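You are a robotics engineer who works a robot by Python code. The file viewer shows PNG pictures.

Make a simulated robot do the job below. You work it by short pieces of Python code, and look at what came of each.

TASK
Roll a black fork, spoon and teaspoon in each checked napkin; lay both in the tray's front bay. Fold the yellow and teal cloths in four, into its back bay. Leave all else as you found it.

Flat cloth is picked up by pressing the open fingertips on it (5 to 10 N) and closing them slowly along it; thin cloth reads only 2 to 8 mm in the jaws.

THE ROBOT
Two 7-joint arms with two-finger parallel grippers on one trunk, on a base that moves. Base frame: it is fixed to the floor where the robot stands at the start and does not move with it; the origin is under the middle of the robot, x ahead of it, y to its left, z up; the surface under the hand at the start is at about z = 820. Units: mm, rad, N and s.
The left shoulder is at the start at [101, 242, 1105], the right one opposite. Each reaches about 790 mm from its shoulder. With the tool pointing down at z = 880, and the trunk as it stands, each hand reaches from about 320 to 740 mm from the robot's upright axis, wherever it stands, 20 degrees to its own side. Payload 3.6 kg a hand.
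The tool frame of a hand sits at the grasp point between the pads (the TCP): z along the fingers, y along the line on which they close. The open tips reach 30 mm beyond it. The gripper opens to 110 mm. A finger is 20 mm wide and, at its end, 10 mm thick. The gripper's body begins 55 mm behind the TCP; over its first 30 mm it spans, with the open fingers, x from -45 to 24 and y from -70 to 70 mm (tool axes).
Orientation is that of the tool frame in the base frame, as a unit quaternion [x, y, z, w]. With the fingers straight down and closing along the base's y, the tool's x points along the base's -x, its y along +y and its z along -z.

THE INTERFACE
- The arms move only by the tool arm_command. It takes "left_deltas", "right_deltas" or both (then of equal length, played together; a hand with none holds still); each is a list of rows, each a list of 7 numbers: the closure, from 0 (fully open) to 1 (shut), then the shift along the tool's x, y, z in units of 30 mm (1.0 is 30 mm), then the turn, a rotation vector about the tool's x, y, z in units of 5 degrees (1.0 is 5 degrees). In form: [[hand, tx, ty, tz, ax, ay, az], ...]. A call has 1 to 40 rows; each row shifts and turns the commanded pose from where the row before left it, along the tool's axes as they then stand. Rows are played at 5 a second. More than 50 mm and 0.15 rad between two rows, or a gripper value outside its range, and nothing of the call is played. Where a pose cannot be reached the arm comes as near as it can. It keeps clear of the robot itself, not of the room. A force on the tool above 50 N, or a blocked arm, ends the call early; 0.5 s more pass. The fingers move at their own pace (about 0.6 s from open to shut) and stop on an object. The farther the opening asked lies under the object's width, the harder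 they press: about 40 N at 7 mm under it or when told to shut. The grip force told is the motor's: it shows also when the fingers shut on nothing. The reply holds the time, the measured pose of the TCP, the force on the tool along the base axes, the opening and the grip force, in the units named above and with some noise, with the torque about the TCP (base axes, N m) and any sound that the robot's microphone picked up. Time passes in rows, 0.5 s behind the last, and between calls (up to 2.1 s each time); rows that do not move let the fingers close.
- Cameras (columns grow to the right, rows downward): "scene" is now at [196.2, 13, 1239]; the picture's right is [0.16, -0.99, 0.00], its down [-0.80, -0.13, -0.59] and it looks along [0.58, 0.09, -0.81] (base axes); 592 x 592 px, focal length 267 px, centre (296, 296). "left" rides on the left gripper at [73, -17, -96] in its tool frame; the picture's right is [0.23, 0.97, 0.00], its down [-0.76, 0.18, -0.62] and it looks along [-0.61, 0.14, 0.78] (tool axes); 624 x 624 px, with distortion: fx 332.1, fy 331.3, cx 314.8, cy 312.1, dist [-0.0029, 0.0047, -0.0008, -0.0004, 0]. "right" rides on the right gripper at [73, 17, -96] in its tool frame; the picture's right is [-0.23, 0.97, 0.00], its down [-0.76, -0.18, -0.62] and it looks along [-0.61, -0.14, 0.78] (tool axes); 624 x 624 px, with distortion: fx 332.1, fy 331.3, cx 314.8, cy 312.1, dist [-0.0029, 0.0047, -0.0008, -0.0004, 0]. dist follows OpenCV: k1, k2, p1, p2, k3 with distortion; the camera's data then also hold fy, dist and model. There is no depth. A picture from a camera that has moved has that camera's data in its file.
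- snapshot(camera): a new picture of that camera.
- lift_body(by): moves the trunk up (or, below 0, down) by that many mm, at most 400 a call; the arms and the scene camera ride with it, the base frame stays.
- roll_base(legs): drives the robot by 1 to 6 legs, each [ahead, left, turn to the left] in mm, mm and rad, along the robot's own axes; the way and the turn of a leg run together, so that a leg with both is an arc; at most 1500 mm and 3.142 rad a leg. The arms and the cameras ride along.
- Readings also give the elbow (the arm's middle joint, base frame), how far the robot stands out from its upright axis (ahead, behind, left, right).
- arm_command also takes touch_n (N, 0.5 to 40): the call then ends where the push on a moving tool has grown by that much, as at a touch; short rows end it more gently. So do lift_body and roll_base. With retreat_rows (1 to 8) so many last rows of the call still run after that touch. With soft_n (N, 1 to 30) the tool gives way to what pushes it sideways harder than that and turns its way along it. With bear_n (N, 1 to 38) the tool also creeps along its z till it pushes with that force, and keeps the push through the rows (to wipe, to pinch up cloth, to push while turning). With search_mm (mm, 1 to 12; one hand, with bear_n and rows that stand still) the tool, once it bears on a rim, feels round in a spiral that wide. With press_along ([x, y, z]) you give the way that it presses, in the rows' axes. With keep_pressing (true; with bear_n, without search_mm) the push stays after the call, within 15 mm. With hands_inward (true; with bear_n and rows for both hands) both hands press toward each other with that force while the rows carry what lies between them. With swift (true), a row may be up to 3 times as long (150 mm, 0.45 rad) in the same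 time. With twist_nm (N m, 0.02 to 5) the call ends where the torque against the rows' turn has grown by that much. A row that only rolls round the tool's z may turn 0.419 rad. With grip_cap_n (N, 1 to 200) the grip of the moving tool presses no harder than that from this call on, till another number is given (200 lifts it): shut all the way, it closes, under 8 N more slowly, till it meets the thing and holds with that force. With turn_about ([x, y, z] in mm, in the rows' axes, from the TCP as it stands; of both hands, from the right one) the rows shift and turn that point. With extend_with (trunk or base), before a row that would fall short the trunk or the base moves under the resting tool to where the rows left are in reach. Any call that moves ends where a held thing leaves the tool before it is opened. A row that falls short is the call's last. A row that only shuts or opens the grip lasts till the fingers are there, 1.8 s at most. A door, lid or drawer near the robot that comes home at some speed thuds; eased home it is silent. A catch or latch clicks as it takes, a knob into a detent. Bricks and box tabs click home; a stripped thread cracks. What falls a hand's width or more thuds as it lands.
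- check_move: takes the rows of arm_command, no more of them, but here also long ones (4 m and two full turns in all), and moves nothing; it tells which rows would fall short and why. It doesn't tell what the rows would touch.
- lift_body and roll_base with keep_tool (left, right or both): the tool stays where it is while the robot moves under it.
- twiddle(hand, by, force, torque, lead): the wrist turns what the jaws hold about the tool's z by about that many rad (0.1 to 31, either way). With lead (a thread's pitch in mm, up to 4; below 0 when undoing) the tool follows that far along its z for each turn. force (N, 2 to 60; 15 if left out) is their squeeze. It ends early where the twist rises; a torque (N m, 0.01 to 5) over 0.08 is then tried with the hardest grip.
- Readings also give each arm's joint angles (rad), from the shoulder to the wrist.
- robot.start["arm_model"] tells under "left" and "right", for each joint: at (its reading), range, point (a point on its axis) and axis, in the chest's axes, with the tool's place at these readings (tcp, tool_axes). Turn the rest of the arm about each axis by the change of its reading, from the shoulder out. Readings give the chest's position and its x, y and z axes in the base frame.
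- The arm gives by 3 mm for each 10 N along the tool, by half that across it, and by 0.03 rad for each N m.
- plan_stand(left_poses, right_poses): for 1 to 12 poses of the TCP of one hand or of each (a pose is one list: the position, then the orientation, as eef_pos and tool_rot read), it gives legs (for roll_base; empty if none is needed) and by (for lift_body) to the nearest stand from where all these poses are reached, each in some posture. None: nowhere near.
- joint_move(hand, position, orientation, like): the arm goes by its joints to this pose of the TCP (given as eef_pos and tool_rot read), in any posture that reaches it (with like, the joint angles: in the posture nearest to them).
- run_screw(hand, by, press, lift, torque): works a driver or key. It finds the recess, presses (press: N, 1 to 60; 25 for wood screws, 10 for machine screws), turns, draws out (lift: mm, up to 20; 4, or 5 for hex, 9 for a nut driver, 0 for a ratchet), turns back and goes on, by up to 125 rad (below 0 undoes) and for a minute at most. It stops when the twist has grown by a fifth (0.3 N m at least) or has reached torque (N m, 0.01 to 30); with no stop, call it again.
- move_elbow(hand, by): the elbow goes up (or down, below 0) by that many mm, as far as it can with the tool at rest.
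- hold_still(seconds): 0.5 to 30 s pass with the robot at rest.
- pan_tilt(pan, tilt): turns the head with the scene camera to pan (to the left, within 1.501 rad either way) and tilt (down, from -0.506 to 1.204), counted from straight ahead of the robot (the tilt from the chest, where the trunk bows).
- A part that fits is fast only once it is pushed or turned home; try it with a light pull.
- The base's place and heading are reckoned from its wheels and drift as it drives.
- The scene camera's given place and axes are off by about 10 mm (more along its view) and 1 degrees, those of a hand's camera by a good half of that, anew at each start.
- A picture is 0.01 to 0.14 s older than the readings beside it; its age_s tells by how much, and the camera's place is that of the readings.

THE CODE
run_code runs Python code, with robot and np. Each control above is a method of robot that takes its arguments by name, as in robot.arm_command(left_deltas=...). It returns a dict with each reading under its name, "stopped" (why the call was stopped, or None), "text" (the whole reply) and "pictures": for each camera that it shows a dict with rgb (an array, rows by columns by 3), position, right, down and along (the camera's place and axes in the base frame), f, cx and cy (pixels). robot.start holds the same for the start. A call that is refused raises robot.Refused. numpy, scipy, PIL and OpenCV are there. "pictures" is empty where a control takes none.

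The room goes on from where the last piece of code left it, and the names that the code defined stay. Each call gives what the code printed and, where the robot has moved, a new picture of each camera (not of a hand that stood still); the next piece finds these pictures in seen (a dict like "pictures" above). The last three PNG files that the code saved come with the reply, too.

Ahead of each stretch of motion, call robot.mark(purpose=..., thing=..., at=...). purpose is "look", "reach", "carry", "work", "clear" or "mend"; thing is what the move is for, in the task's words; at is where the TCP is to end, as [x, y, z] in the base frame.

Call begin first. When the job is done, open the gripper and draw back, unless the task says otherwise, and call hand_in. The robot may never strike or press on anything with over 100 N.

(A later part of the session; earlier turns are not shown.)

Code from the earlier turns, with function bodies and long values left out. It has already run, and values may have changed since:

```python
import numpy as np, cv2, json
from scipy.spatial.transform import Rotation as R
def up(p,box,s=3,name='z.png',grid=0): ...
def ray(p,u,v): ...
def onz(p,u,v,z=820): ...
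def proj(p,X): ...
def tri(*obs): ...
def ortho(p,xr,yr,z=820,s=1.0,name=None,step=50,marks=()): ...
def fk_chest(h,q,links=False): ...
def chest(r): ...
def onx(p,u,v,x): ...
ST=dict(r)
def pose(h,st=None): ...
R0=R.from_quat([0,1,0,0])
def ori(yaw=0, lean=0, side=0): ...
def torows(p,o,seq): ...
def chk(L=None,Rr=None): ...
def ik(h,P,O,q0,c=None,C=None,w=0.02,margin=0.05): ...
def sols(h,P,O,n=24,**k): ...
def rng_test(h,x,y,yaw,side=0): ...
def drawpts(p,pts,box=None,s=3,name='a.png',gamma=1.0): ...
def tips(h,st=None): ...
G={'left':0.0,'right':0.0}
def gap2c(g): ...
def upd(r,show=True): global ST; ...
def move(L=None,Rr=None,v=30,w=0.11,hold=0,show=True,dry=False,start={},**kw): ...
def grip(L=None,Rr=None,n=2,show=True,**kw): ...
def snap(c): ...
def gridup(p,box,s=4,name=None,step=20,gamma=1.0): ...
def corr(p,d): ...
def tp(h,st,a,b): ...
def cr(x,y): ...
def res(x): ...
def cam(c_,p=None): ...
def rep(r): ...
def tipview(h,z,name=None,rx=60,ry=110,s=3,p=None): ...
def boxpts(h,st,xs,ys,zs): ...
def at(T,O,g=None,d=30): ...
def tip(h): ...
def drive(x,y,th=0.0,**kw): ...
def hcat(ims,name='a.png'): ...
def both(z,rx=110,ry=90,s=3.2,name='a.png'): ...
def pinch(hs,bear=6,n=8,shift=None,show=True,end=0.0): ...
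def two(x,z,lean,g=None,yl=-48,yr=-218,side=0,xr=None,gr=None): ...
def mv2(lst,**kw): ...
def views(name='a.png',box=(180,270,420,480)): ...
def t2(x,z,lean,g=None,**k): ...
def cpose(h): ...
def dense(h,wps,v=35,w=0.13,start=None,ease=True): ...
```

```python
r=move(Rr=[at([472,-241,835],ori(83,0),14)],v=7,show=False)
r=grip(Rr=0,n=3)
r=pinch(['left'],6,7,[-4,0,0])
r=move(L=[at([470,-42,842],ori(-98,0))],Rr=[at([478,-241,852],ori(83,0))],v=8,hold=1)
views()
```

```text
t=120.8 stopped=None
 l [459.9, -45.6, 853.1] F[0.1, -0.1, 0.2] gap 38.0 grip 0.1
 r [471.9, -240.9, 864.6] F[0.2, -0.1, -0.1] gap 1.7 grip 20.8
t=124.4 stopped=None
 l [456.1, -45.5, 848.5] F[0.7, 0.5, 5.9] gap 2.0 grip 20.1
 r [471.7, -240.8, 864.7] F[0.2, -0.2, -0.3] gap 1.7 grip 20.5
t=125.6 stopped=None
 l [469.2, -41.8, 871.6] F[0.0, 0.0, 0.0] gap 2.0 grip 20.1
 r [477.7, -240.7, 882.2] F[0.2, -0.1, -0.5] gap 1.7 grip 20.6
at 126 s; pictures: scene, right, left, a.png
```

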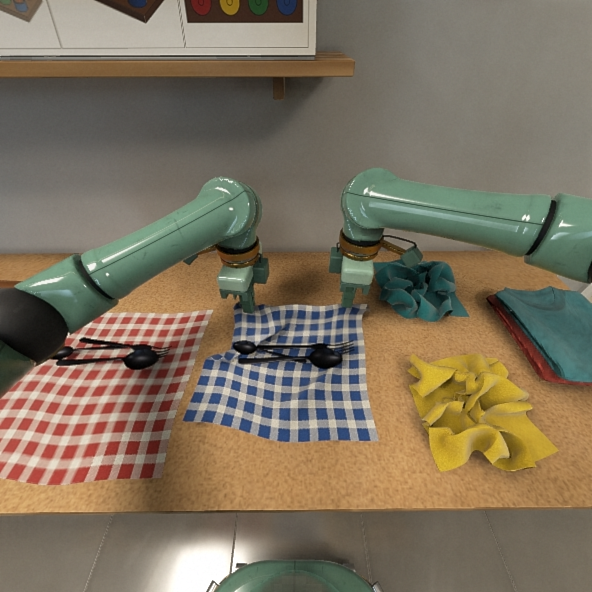

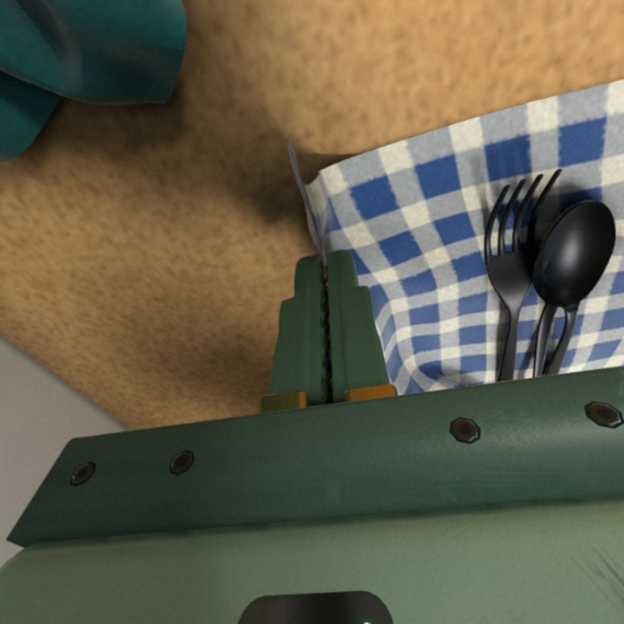

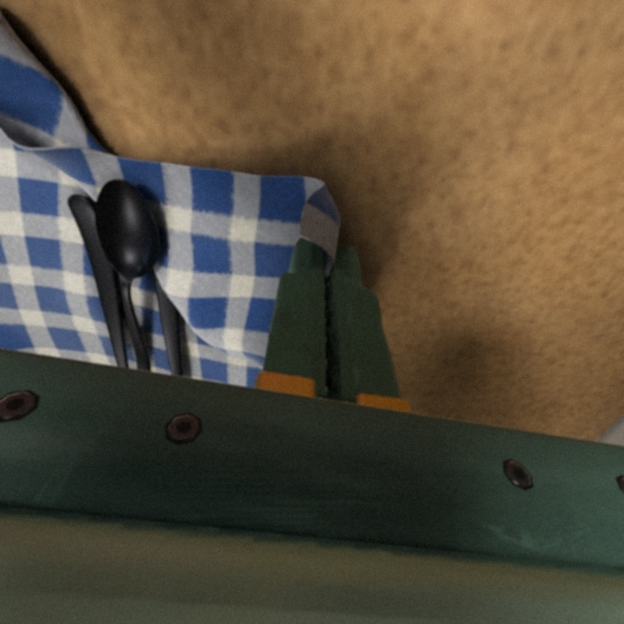

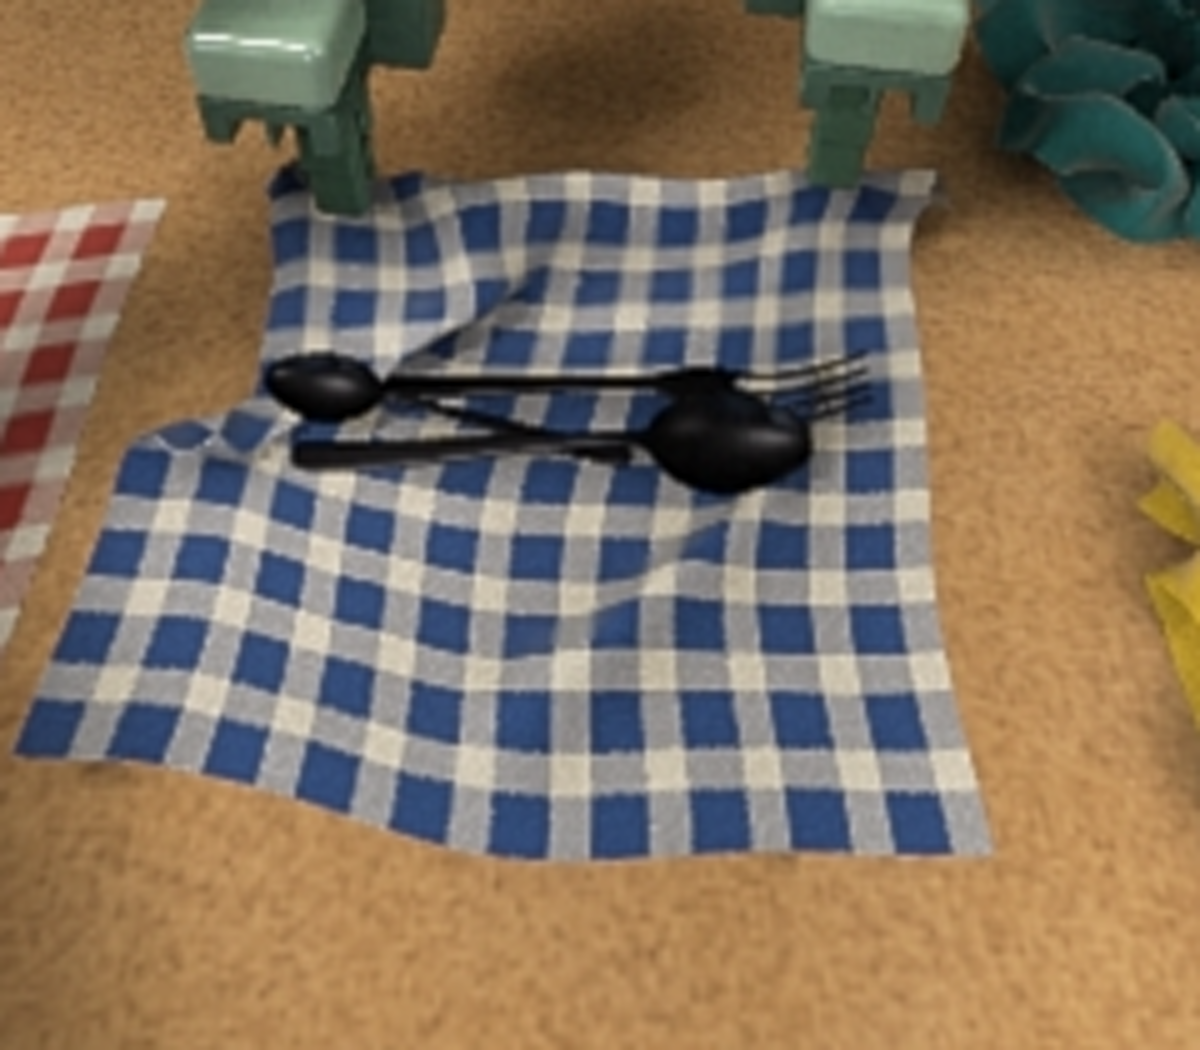

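```python
r=move(L=[at([485,-30,875],ori(-95,-10)),at([505,-22,885],ori(-92,-15))],Rr=[at([482,-240,872],ori(86,-10)),at([492,-239,880],ori(88,-15))],v=7,hold=1)
views(box=(170,250,410,470))
```

```text
t=128.3 stopped=None
 l [512.9, -22.3, 914.2] F[-0.4, -1.9, -0.7] gap 2.0 grip 20.4
 r [500.2, -238.4, 909.0] F[-0.6, 1.9, -0.4] gap 1.7 grip 19.9
at 128 s; pictures: scene, right, left, a.png
```

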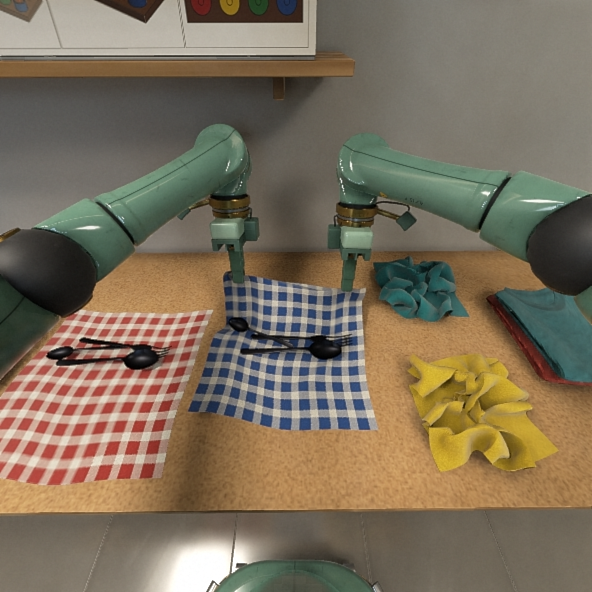

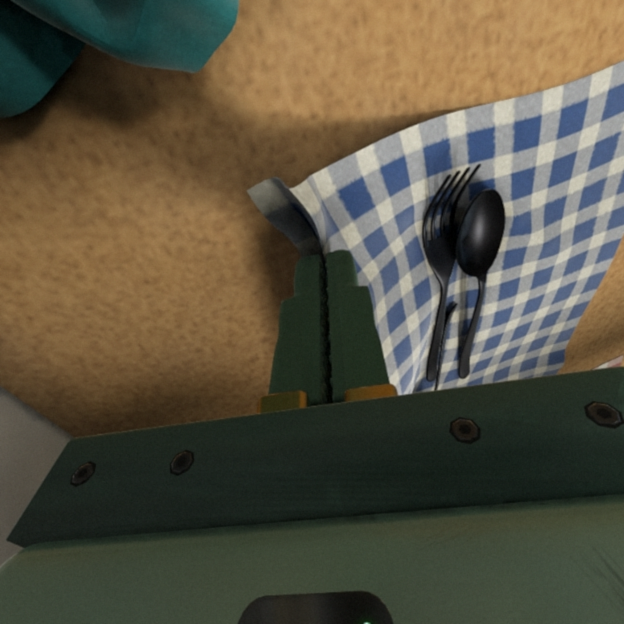

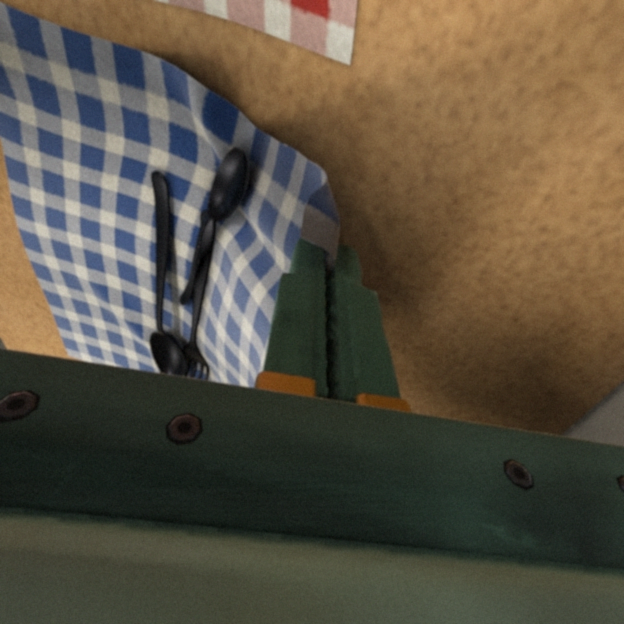

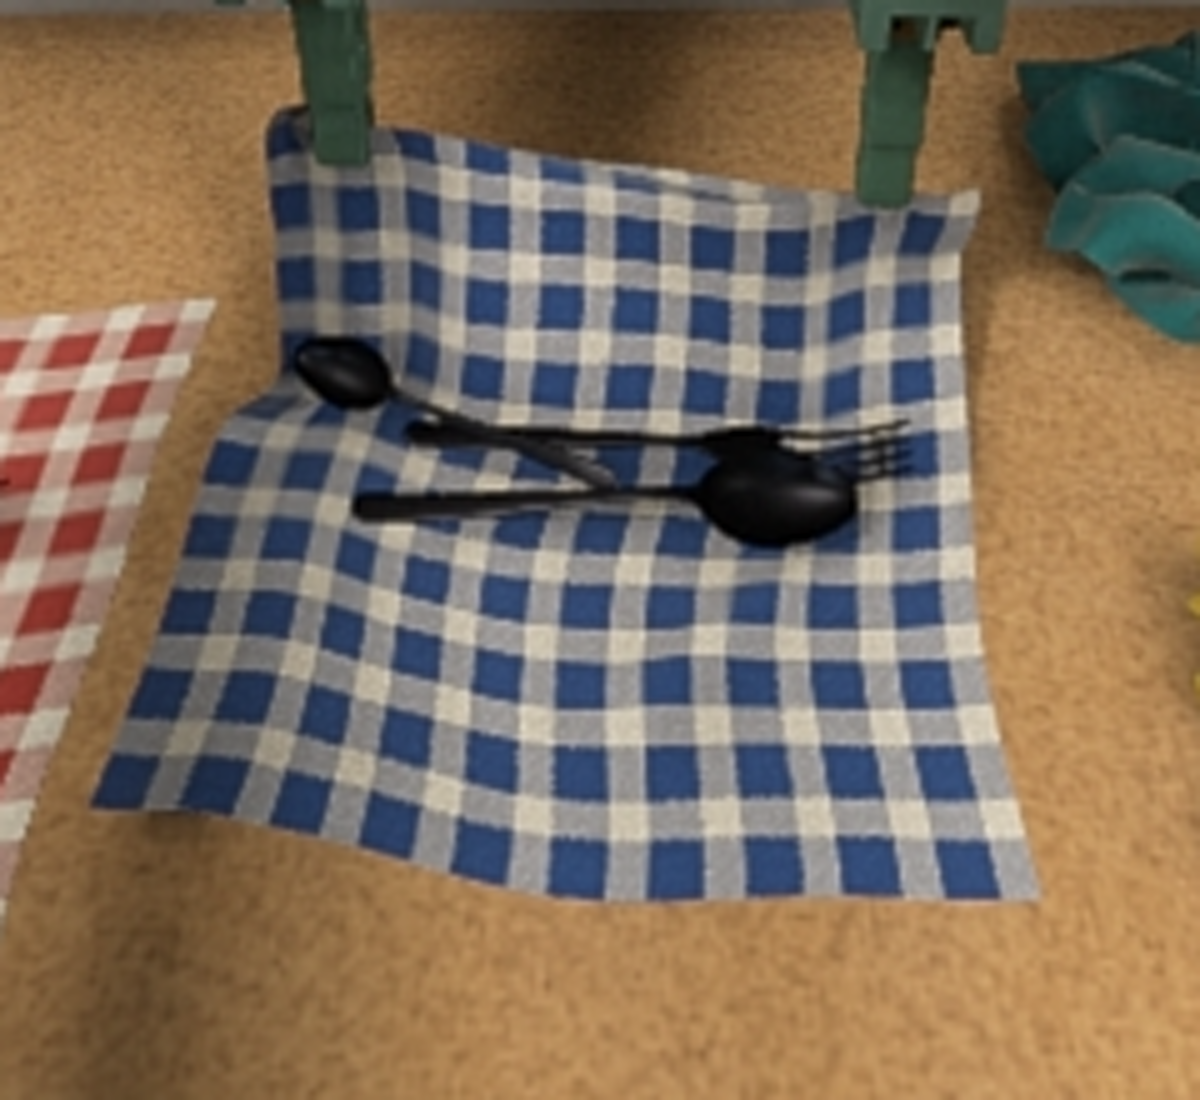

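```python
robot.mark(purpose="work",thing="turn the blue napkin's edge over the cutlery",at=[310,-14,857])
r=move(L=[at([458,-21,915],ori(-92,-3)),at([408,-19,918],ori(-92,10)),at([358,-16,890],ori(-92,24)),at([328,-14,848],ori(-92,33)),at([324,-14,831],ori(-92,35))],
       Rr=[at([450,-235,906],ori(88,-3)),at([404,-232,910],ori(88,10)),at([358,-229,885],ori(88,24)),at([331,-227,847],ori(88,33)),at([327,-227,831],ori(88,35))],v=14,hold=1)
views(box=(170,280,410,470))
```

```text
t=133.0 stopped=None
 l [306.1, -13.9, 856.0] F[0.1, -0.6, 0.1] gap 2.0 grip 20.4
 r [309.8, -228.6, 855.5] F[2.1, 0.8, 0.7] gap 1.7 grip 19.9
at 133 s; pictures: scene, right, left, a.png
```

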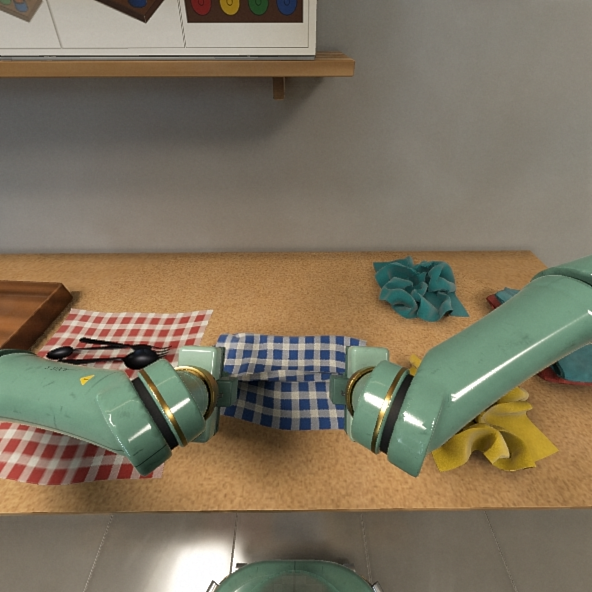

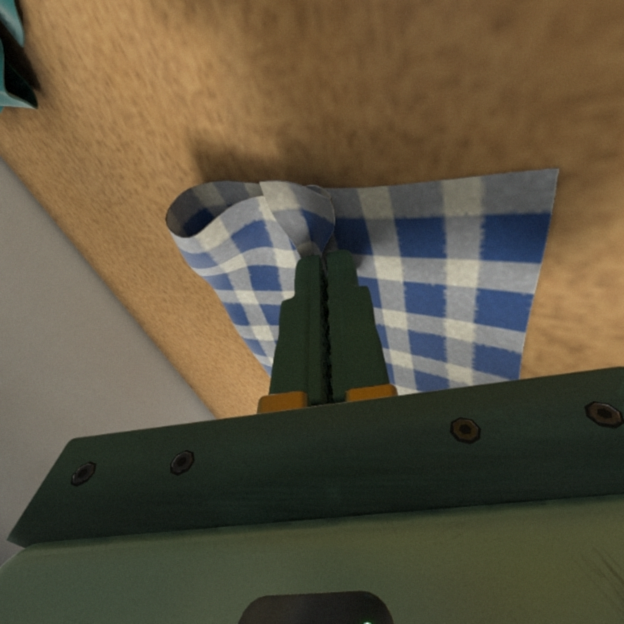

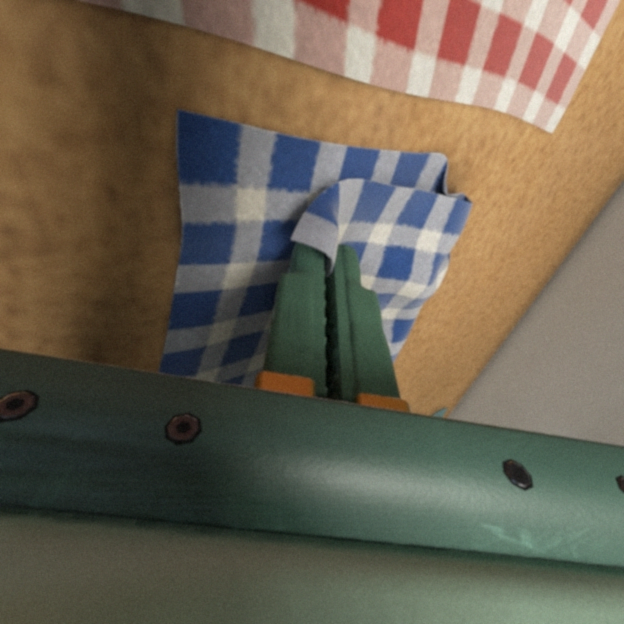

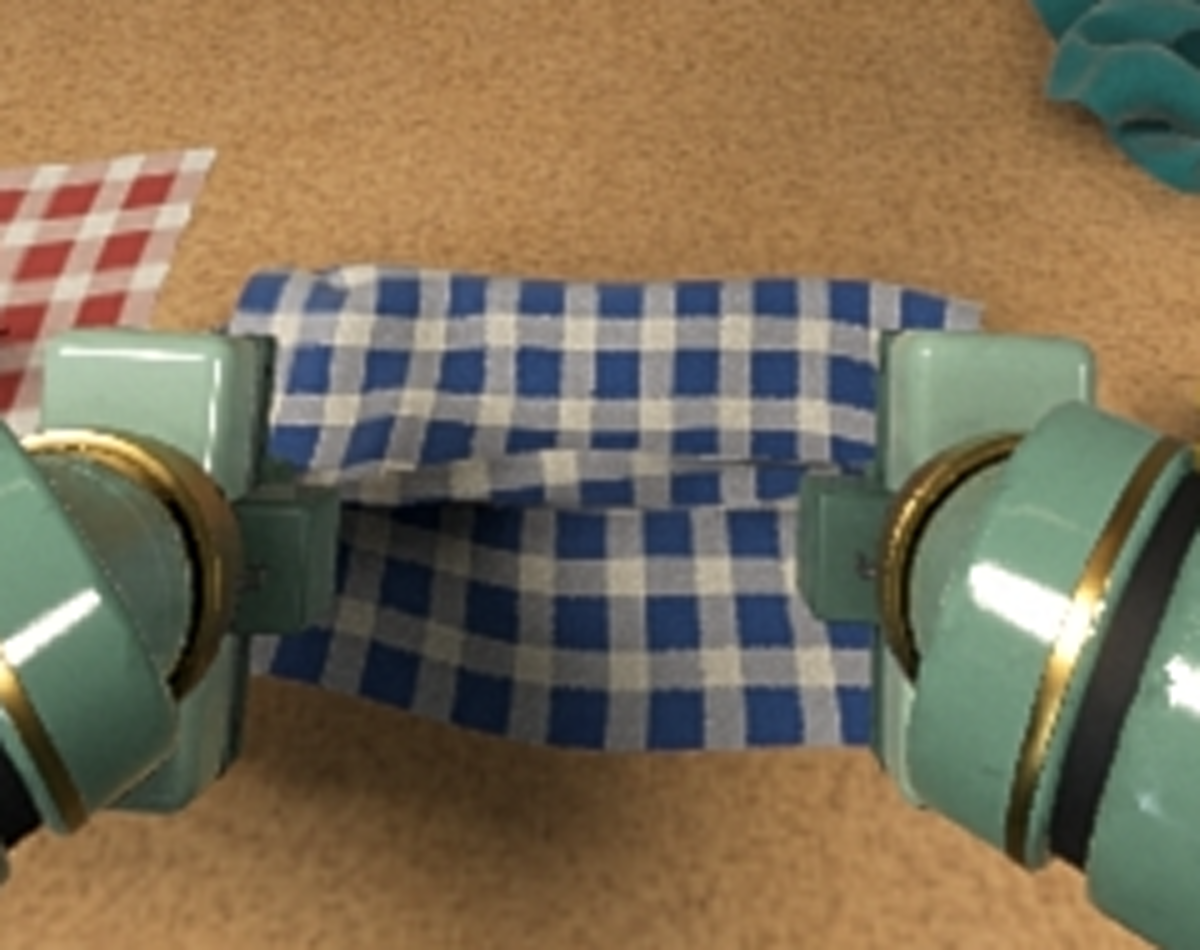

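```python
SD=12
def rl(x,z,lean,g=None,yl=-68,yr=-152,side=SD,dx=0,gr=None,yaw=0):
    Rz=R.from_euler('z',yaw,degrees=True)
    def O(s,y0): return Rz*R.from_euler('y',-lean,degrees=True)*R.from_euler('x',s,degrees=True)*R.from_euler('z',y0,degrees=True)*R0
    return at([x+dx,yl,z],O(-side,-90),g),at([x-dx,yr,z],O(side,90),g if gr is None else gr)
robot.mark(purpose="clear",thing="blue napkin's edge",at=[330,-30,905])
grip(16,16,n=2,show=False)
r=mv2([rl(304,846,35,22,-14,-228,0),rl(325,876,15,44,-40,-195,5),rl(392,874,0,58)],v=20,hold=1)
views(box=(170,280,410,470));both(832,rx=120,ry=130,s=2.4,name='b.png')
```

```text
t=135.0 stopped=None
 l [301.8, -13.7, 858.3] F[-0.1, 0.3, -0.1] gap 19.1 grip 0.1
 r [293.1, -228.8, 863.8] F[2.2, -0.2, -0.3] gap 19.7 grip 0.2
  left hand out of reach, approached as far as the arm can: row 1 (row 1: joint 4 at its end (1 is at the shoulder); short by 11.0 mm and 0.017 rad)
at 135 s; pictures: scene, right, left, a.png, b.png
```

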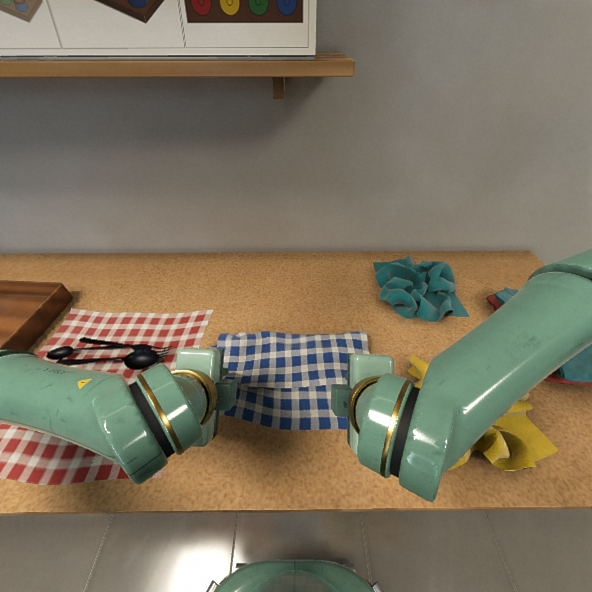

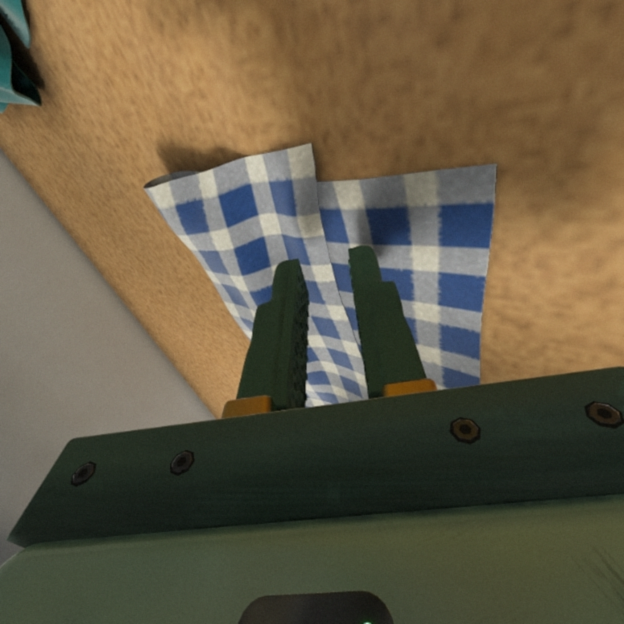

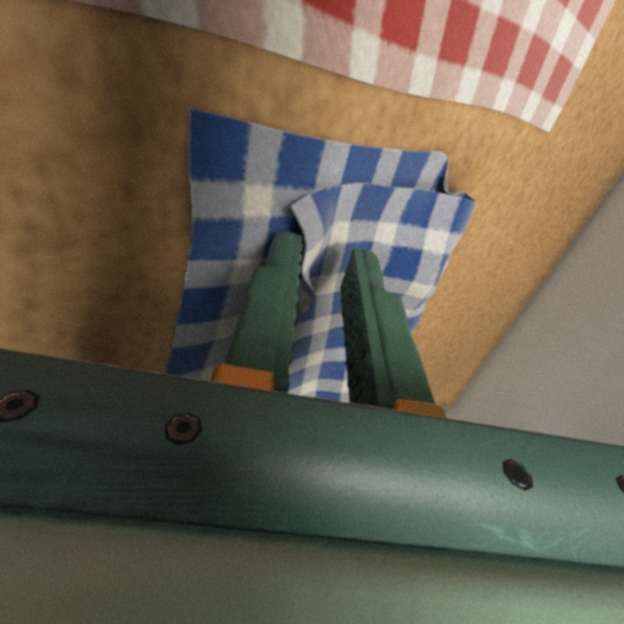

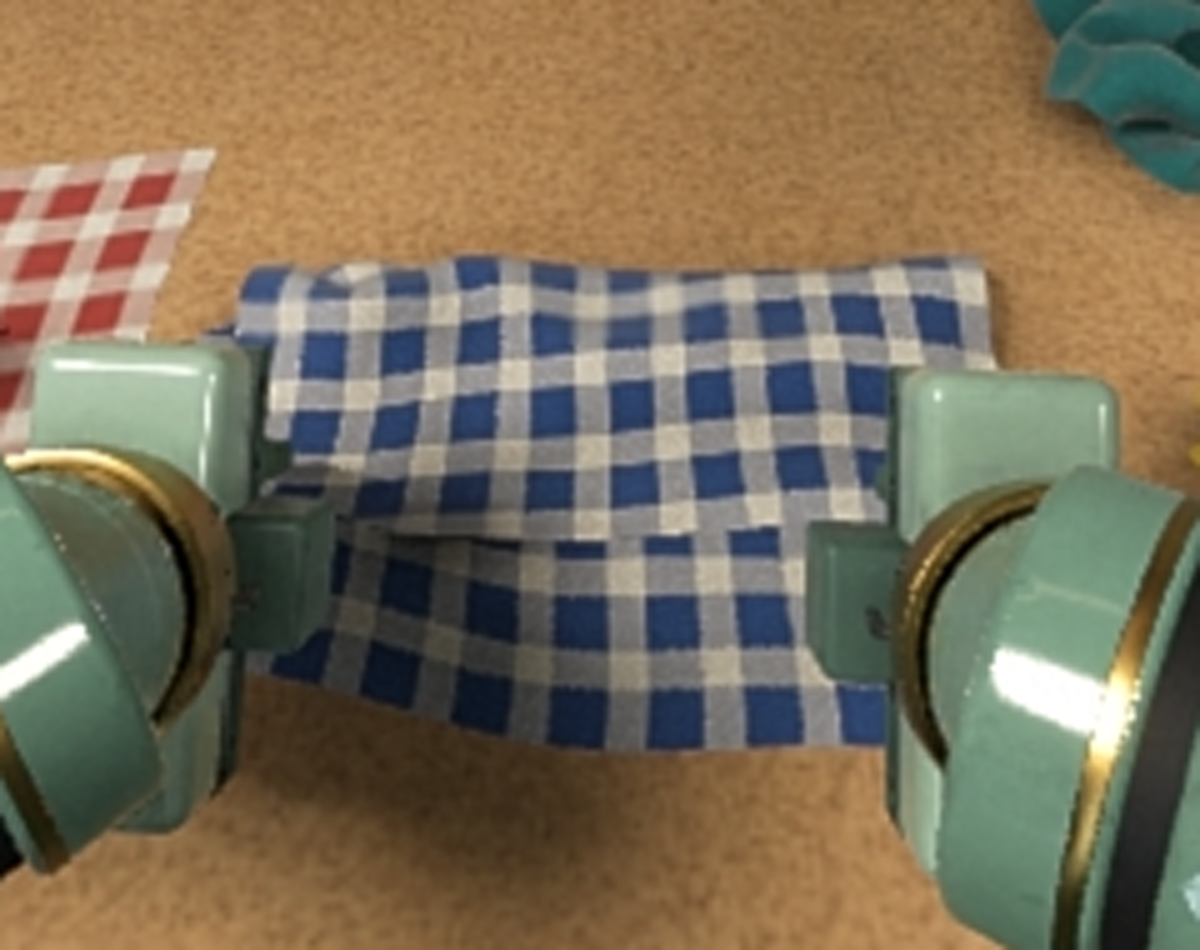

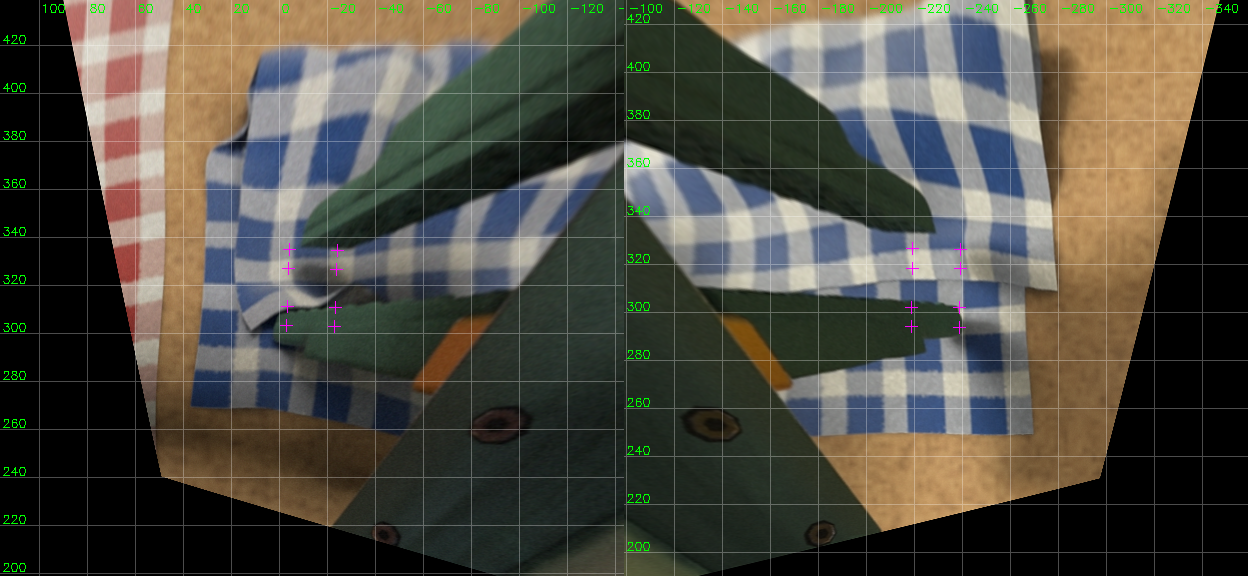

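```python
G['left']=gap2c(19);G['right']=gap2c(20)
robot.mark(purpose="mend",thing="open the blue napkin's flap",at=[385,-18,925])
r=grip(L=0,n=4)
r=move(L=[at([335,-15,865],ori(-92,25)),at([375,-18,902],ori(-92,5))],Rr=[at([318,-226,862],ori(90,24),26),at([335,-215,885],ori(90,12),34)],v=14,hold=1)
views(box=(170,280,410,470))
```

```text
t=136.7 stopped=None
 l [301.9, -14.2, 858.3] F[-0.3, 0.5, 0.0] gap 1.7 grip 19.8
 r [293.2, -228.8, 863.7] F[2.2, -0.3, -0.2] gap 19.7 grip 0.0
t=138.7 stopped=None
 l [372.5, -18.0, 932.1] F[-0.1, 0.3, -0.1] gap 1.7 grip 20.1
 r [328.1, -214.3, 914.4] F[0.9, -0.2, -0.3] gap 34.5 grip 0.0
at 139 s; pictures: scene, right, left, a.png
```

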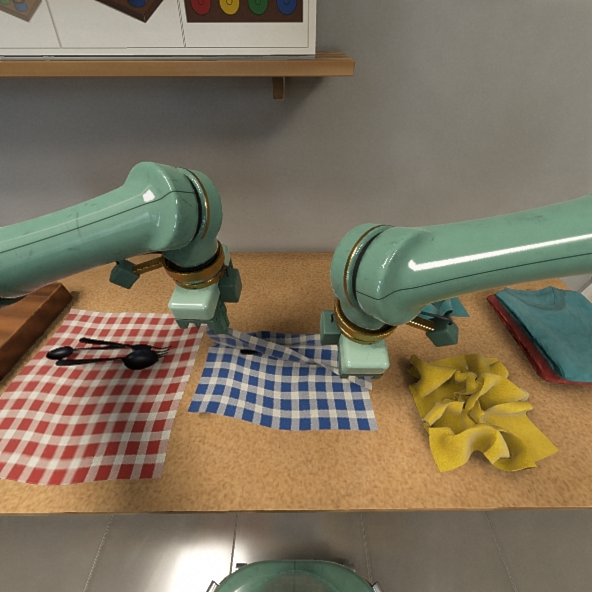

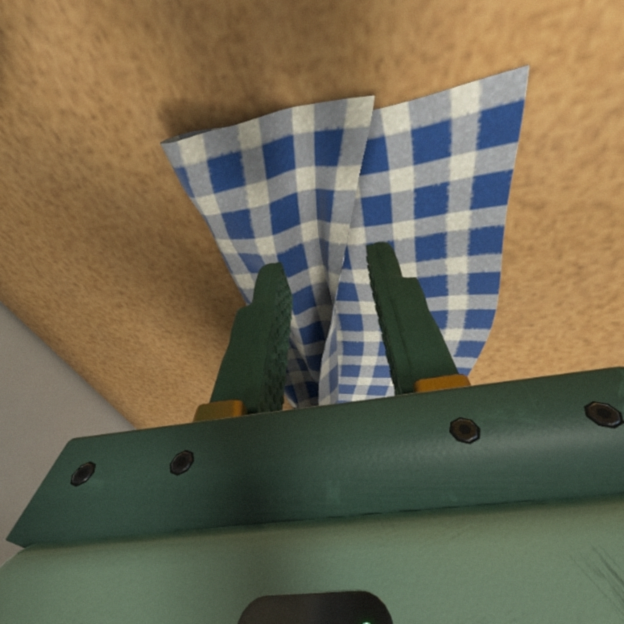

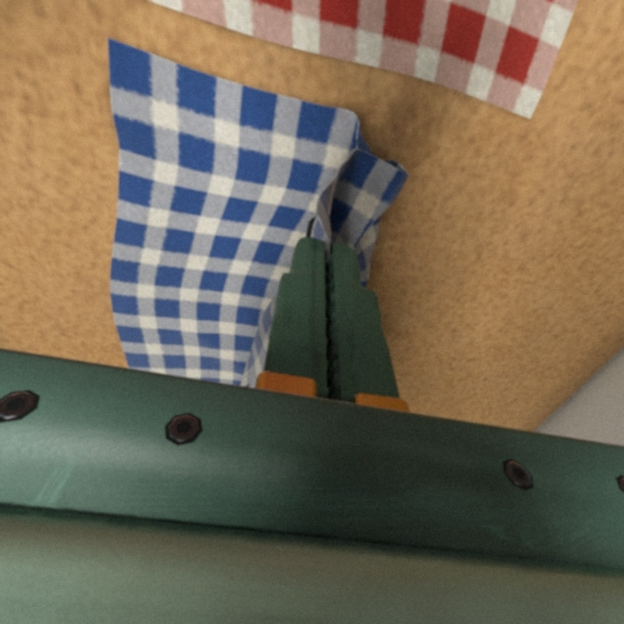

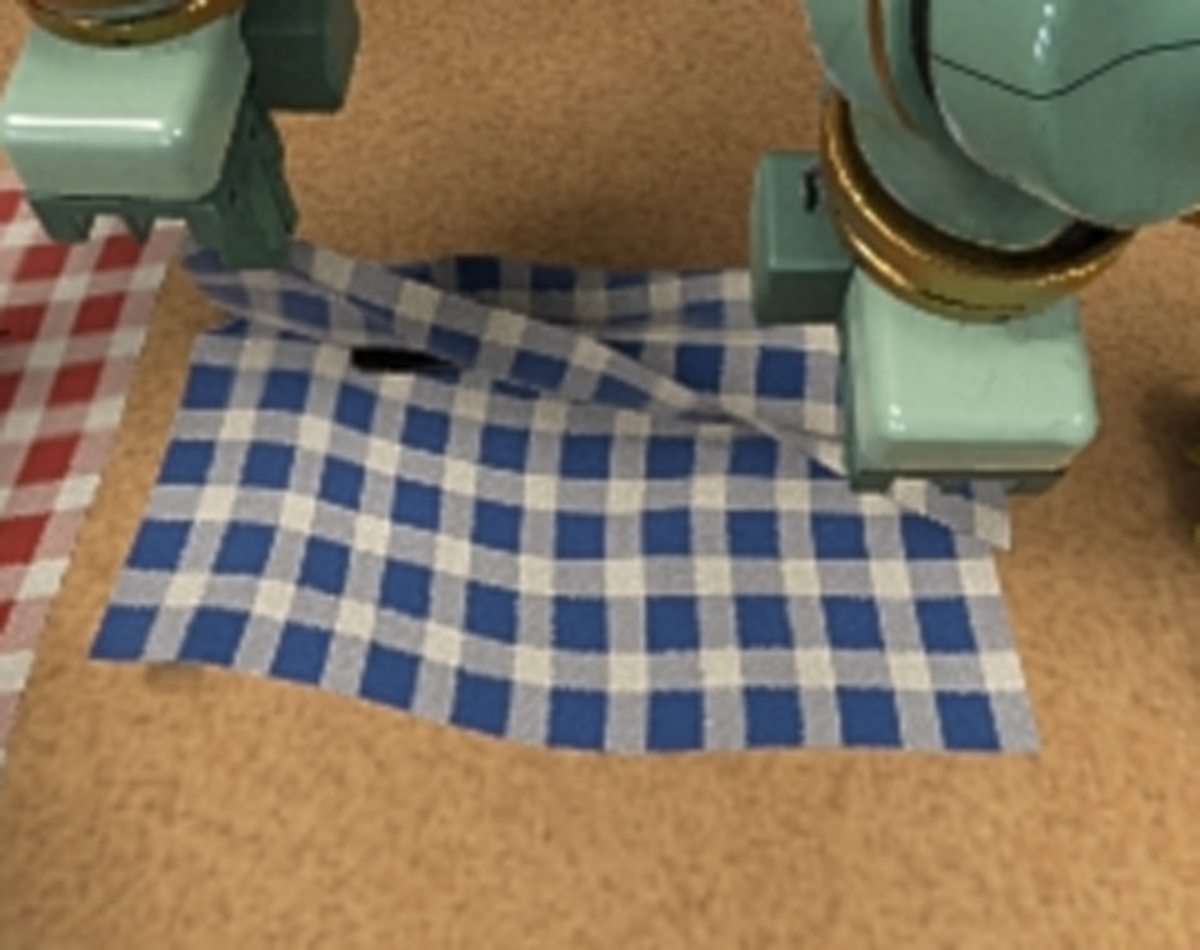

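```python
def curve3d(pa,pts_a,pb,poly_b):
    # for each pixel in picture a: the 3D point on its ray that projects nearest the polyline in picture b
    poly=np.array(poly_b,float);dn=np.vstack([np.linspace(poly[i],poly[i+1],40) for i in range(len(poly)-1)]);out=[]
    for u,v in pts_a:
        o,d=ray(pa,u,v);zs=np.arange(815,1100,0.5);X=o+d*((zs-o[2])/d[2])[:,None]
        uv=proj(pb,X);D=np.linalg.norm(uv[:,None]-dn[None],axis=2).min(1);i=D.argmin();out.append((X[i].round(1),round(float(D[i]),1)))
    return out
Sa,Ra=cam('scene'),cam('right')
gridup(Ra,(260,80,420,410),3.5,'a.png',20,0.7);gridup(Sa,(270,330,390,400),10,'b.png',10,0.7)
for x in curve3d(Sa,[(288,347.5),(306,357),(322,365.5),(336,374),(350,381),(371.5,389.5)],Ra,[(374,96),(364,160),(350,230),(340,275),(328,330),(318,400)]):print(x)
```

```text
(array([ 359.3, -124.8,  874. ]), 0.5)
(array([ 352. , -154.8,  857. ]), 0.3)
(array([ 342.4, -181.8,  846.5]), 0.3)
(array([ 334. , -205.8,  833.5]), 0.4)
(array([ 325.6, -229.5,  825.5]), 0.3)
(array([ 314.9, -265.4,  817. ]), 0.4)
at 139 s; pictures: a.png, b.png
```

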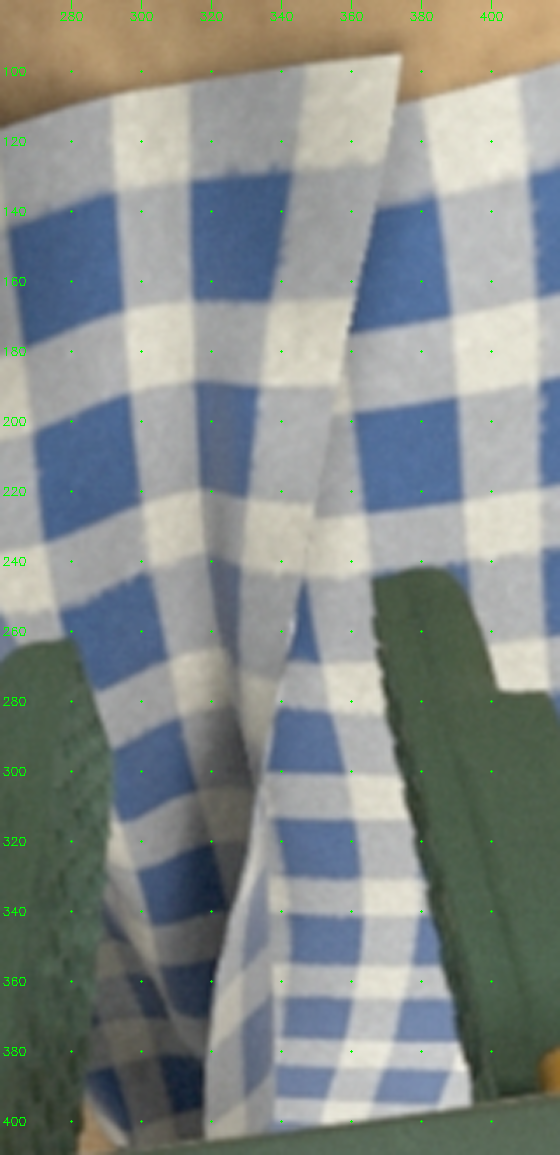

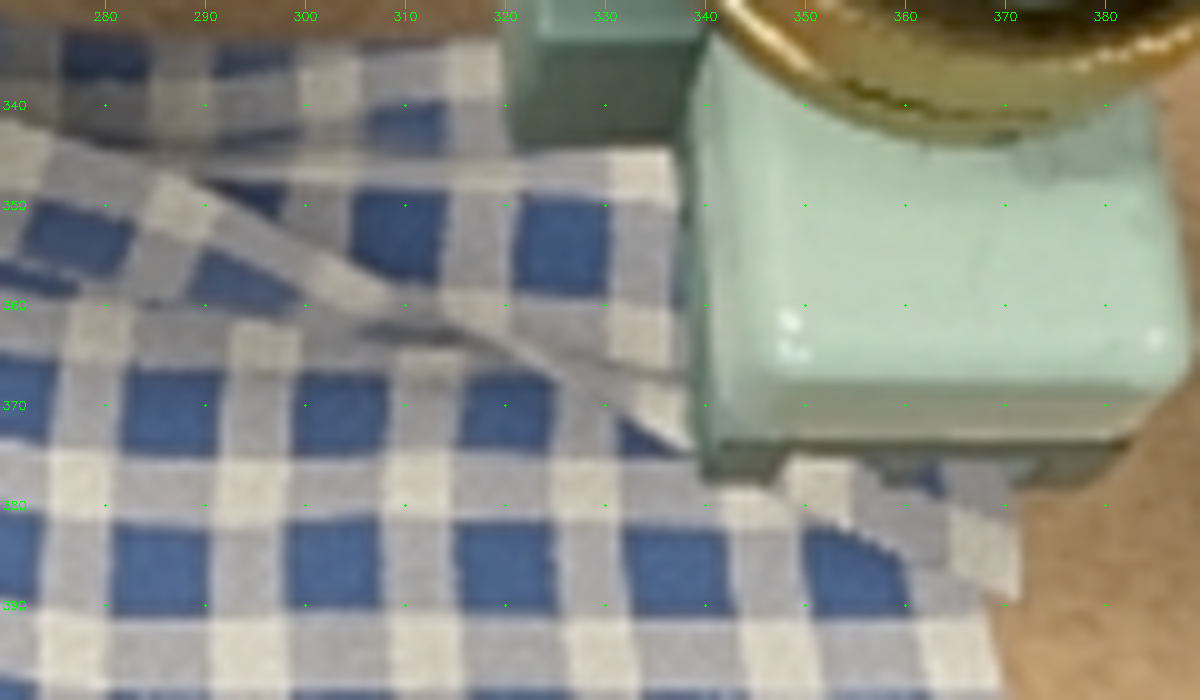

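```python
r=move(Rr=[at([340,-178,866],ori(90,22),26),at([353,-174,839],ori(90,22),22)],v=12,show=False)
r=grip(Rr=0,n=4)
if 1<ST['right_finger_gap']<6:
    r=move(L=[at([400,-20,915],ori(-92,0)),at([455,-24,908],ori(-92,-12)),at([505,-28,868],ori(-92,-26)),at([526,-30,830],ori(-92,-33))],
           Rr=[at([395,-178,908],ori(88,5)),at([452,-182,903],ori(88,-12)),at([502,-185,866],ori(88,-26)),at([523,-187,830],ori(88,-33))],v=16,hold=1)
views(box=(170,260,410,470))
```

```text
t=142.2 stopped=None
 l [373.0, -17.7, 931.8] F[0.0, 0.0, 0.1] gap 1.7 grip 20.1
 r [342.0, -174.3, 866.5] F[1.4, -0.1, -0.2] gap 1.7 grip 20.1
t=146.2 stopped=None
 l [512.3, -27.1, 902.1] F[0.0, 0.0, 0.3] gap 1.7 grip 20.5
 r [503.2, -185.0, 904.5] F[-0.9, 0.0, -0.7] gap 1.7 grip 20.5
  right hand out of reach, approached as far as the arm can: row 13 (row 13: the arm is stretched; short by 8.0 mm and 0.017 rad)
at 146 s; pictures: scene, right, left, a.png
```

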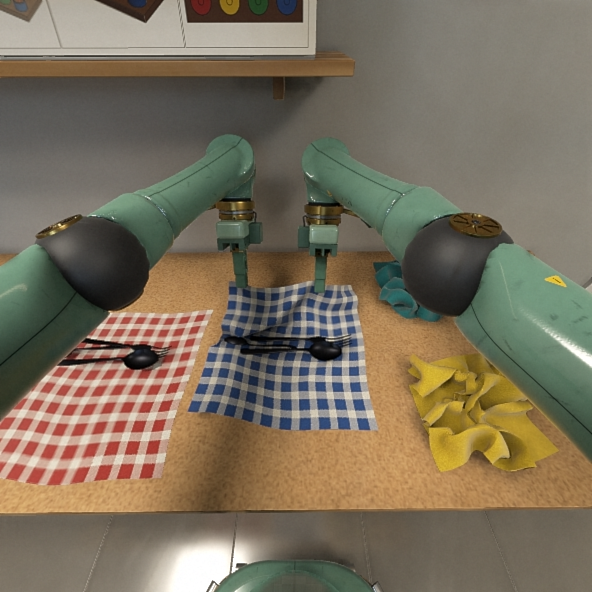

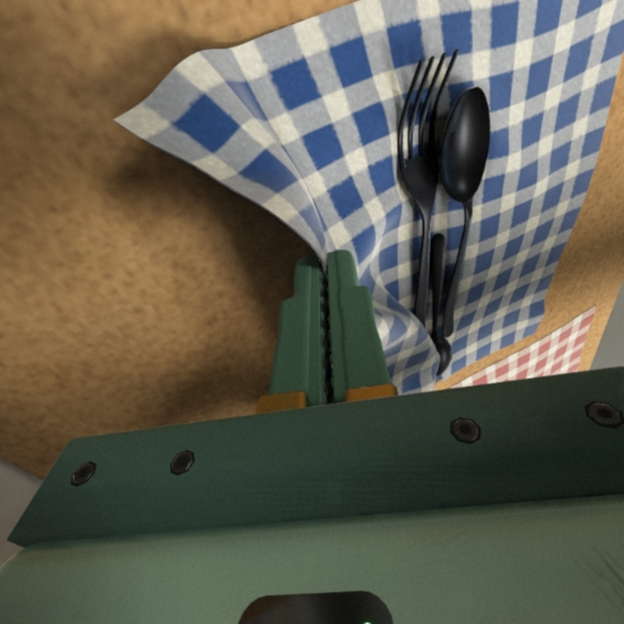

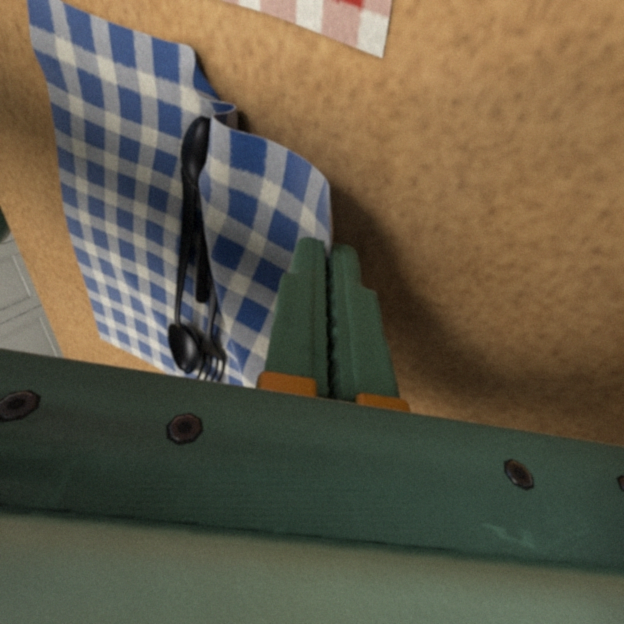

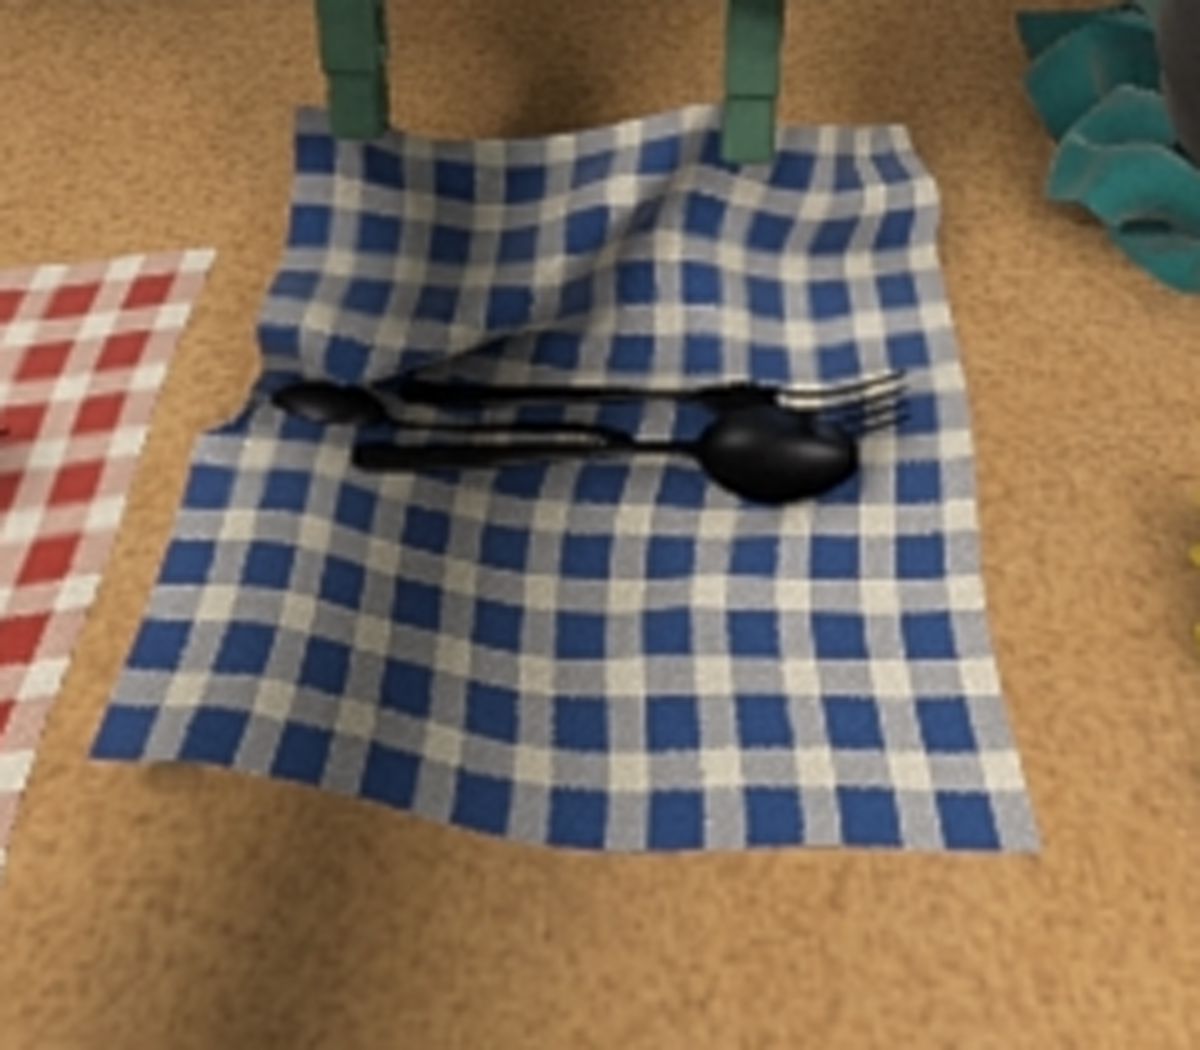

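```python
_move=move
def move(L=None,Rr=None,force=False,**kw):
    if not force and not kw.get('dry'):
        import io,contextlib
        k2={k:kw[k] for k in('v','w','start') if k in kw}
        with contextlib.redirect_stdout(io.StringIO()): t=_move(L,Rr,dry=True,**k2)
        if 'every row is in reach' not in t['text']: raise RuntimeError('NOT RUN: '+t['text'])
    return _move(L,Rr,**kw)
r=move(L=[at([530,-22,852],ori(-92,-14)),at([543,-20,826],ori(-92,-12))],Rr=[at([515,-181,852],ori(88,-14)),at([528,-180,826],ori(88,-12))],v=10,show=False)
robot.mark(purpose="clear",thing="blue napkin's far edge",at=[420,-120,900])
grip(14,14,n=2,show=False)
r=move(L=[at([570,-22,834],ori(-92,-2),14),at([565,-10,868],ori(-92,4),20),at([450,20,885],ori(-92,0),40),at([330,10,880],ori(-92,0),44)],
       Rr=[at([555,-182,834],ori(88,-2),14),at([550,-175,868],ori(88,4),20),at([460,-145,878],ori(88,0),50),at([395,-128,858],ori(88,0),58)],v=24,hold=1)
ortho(cam('scene'),(220,600),(-320,60),823,3,'a.png',step=20);tipview('right',827,'b.png',rx=90,ry=130,s=3.3)
```

```text
t=152.5 stopped=None
 l [329.6, 9.5, 909.0] F[0.0, 0.1, 0.2] gap 44.1 grip 0.0
 r [397.2, -127.5, 887.7] F[0.3, -0.1, -0.3] gap 57.1 grip 0.0
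at 152 s; pictures: scene, right, left, a.png, b.png
```

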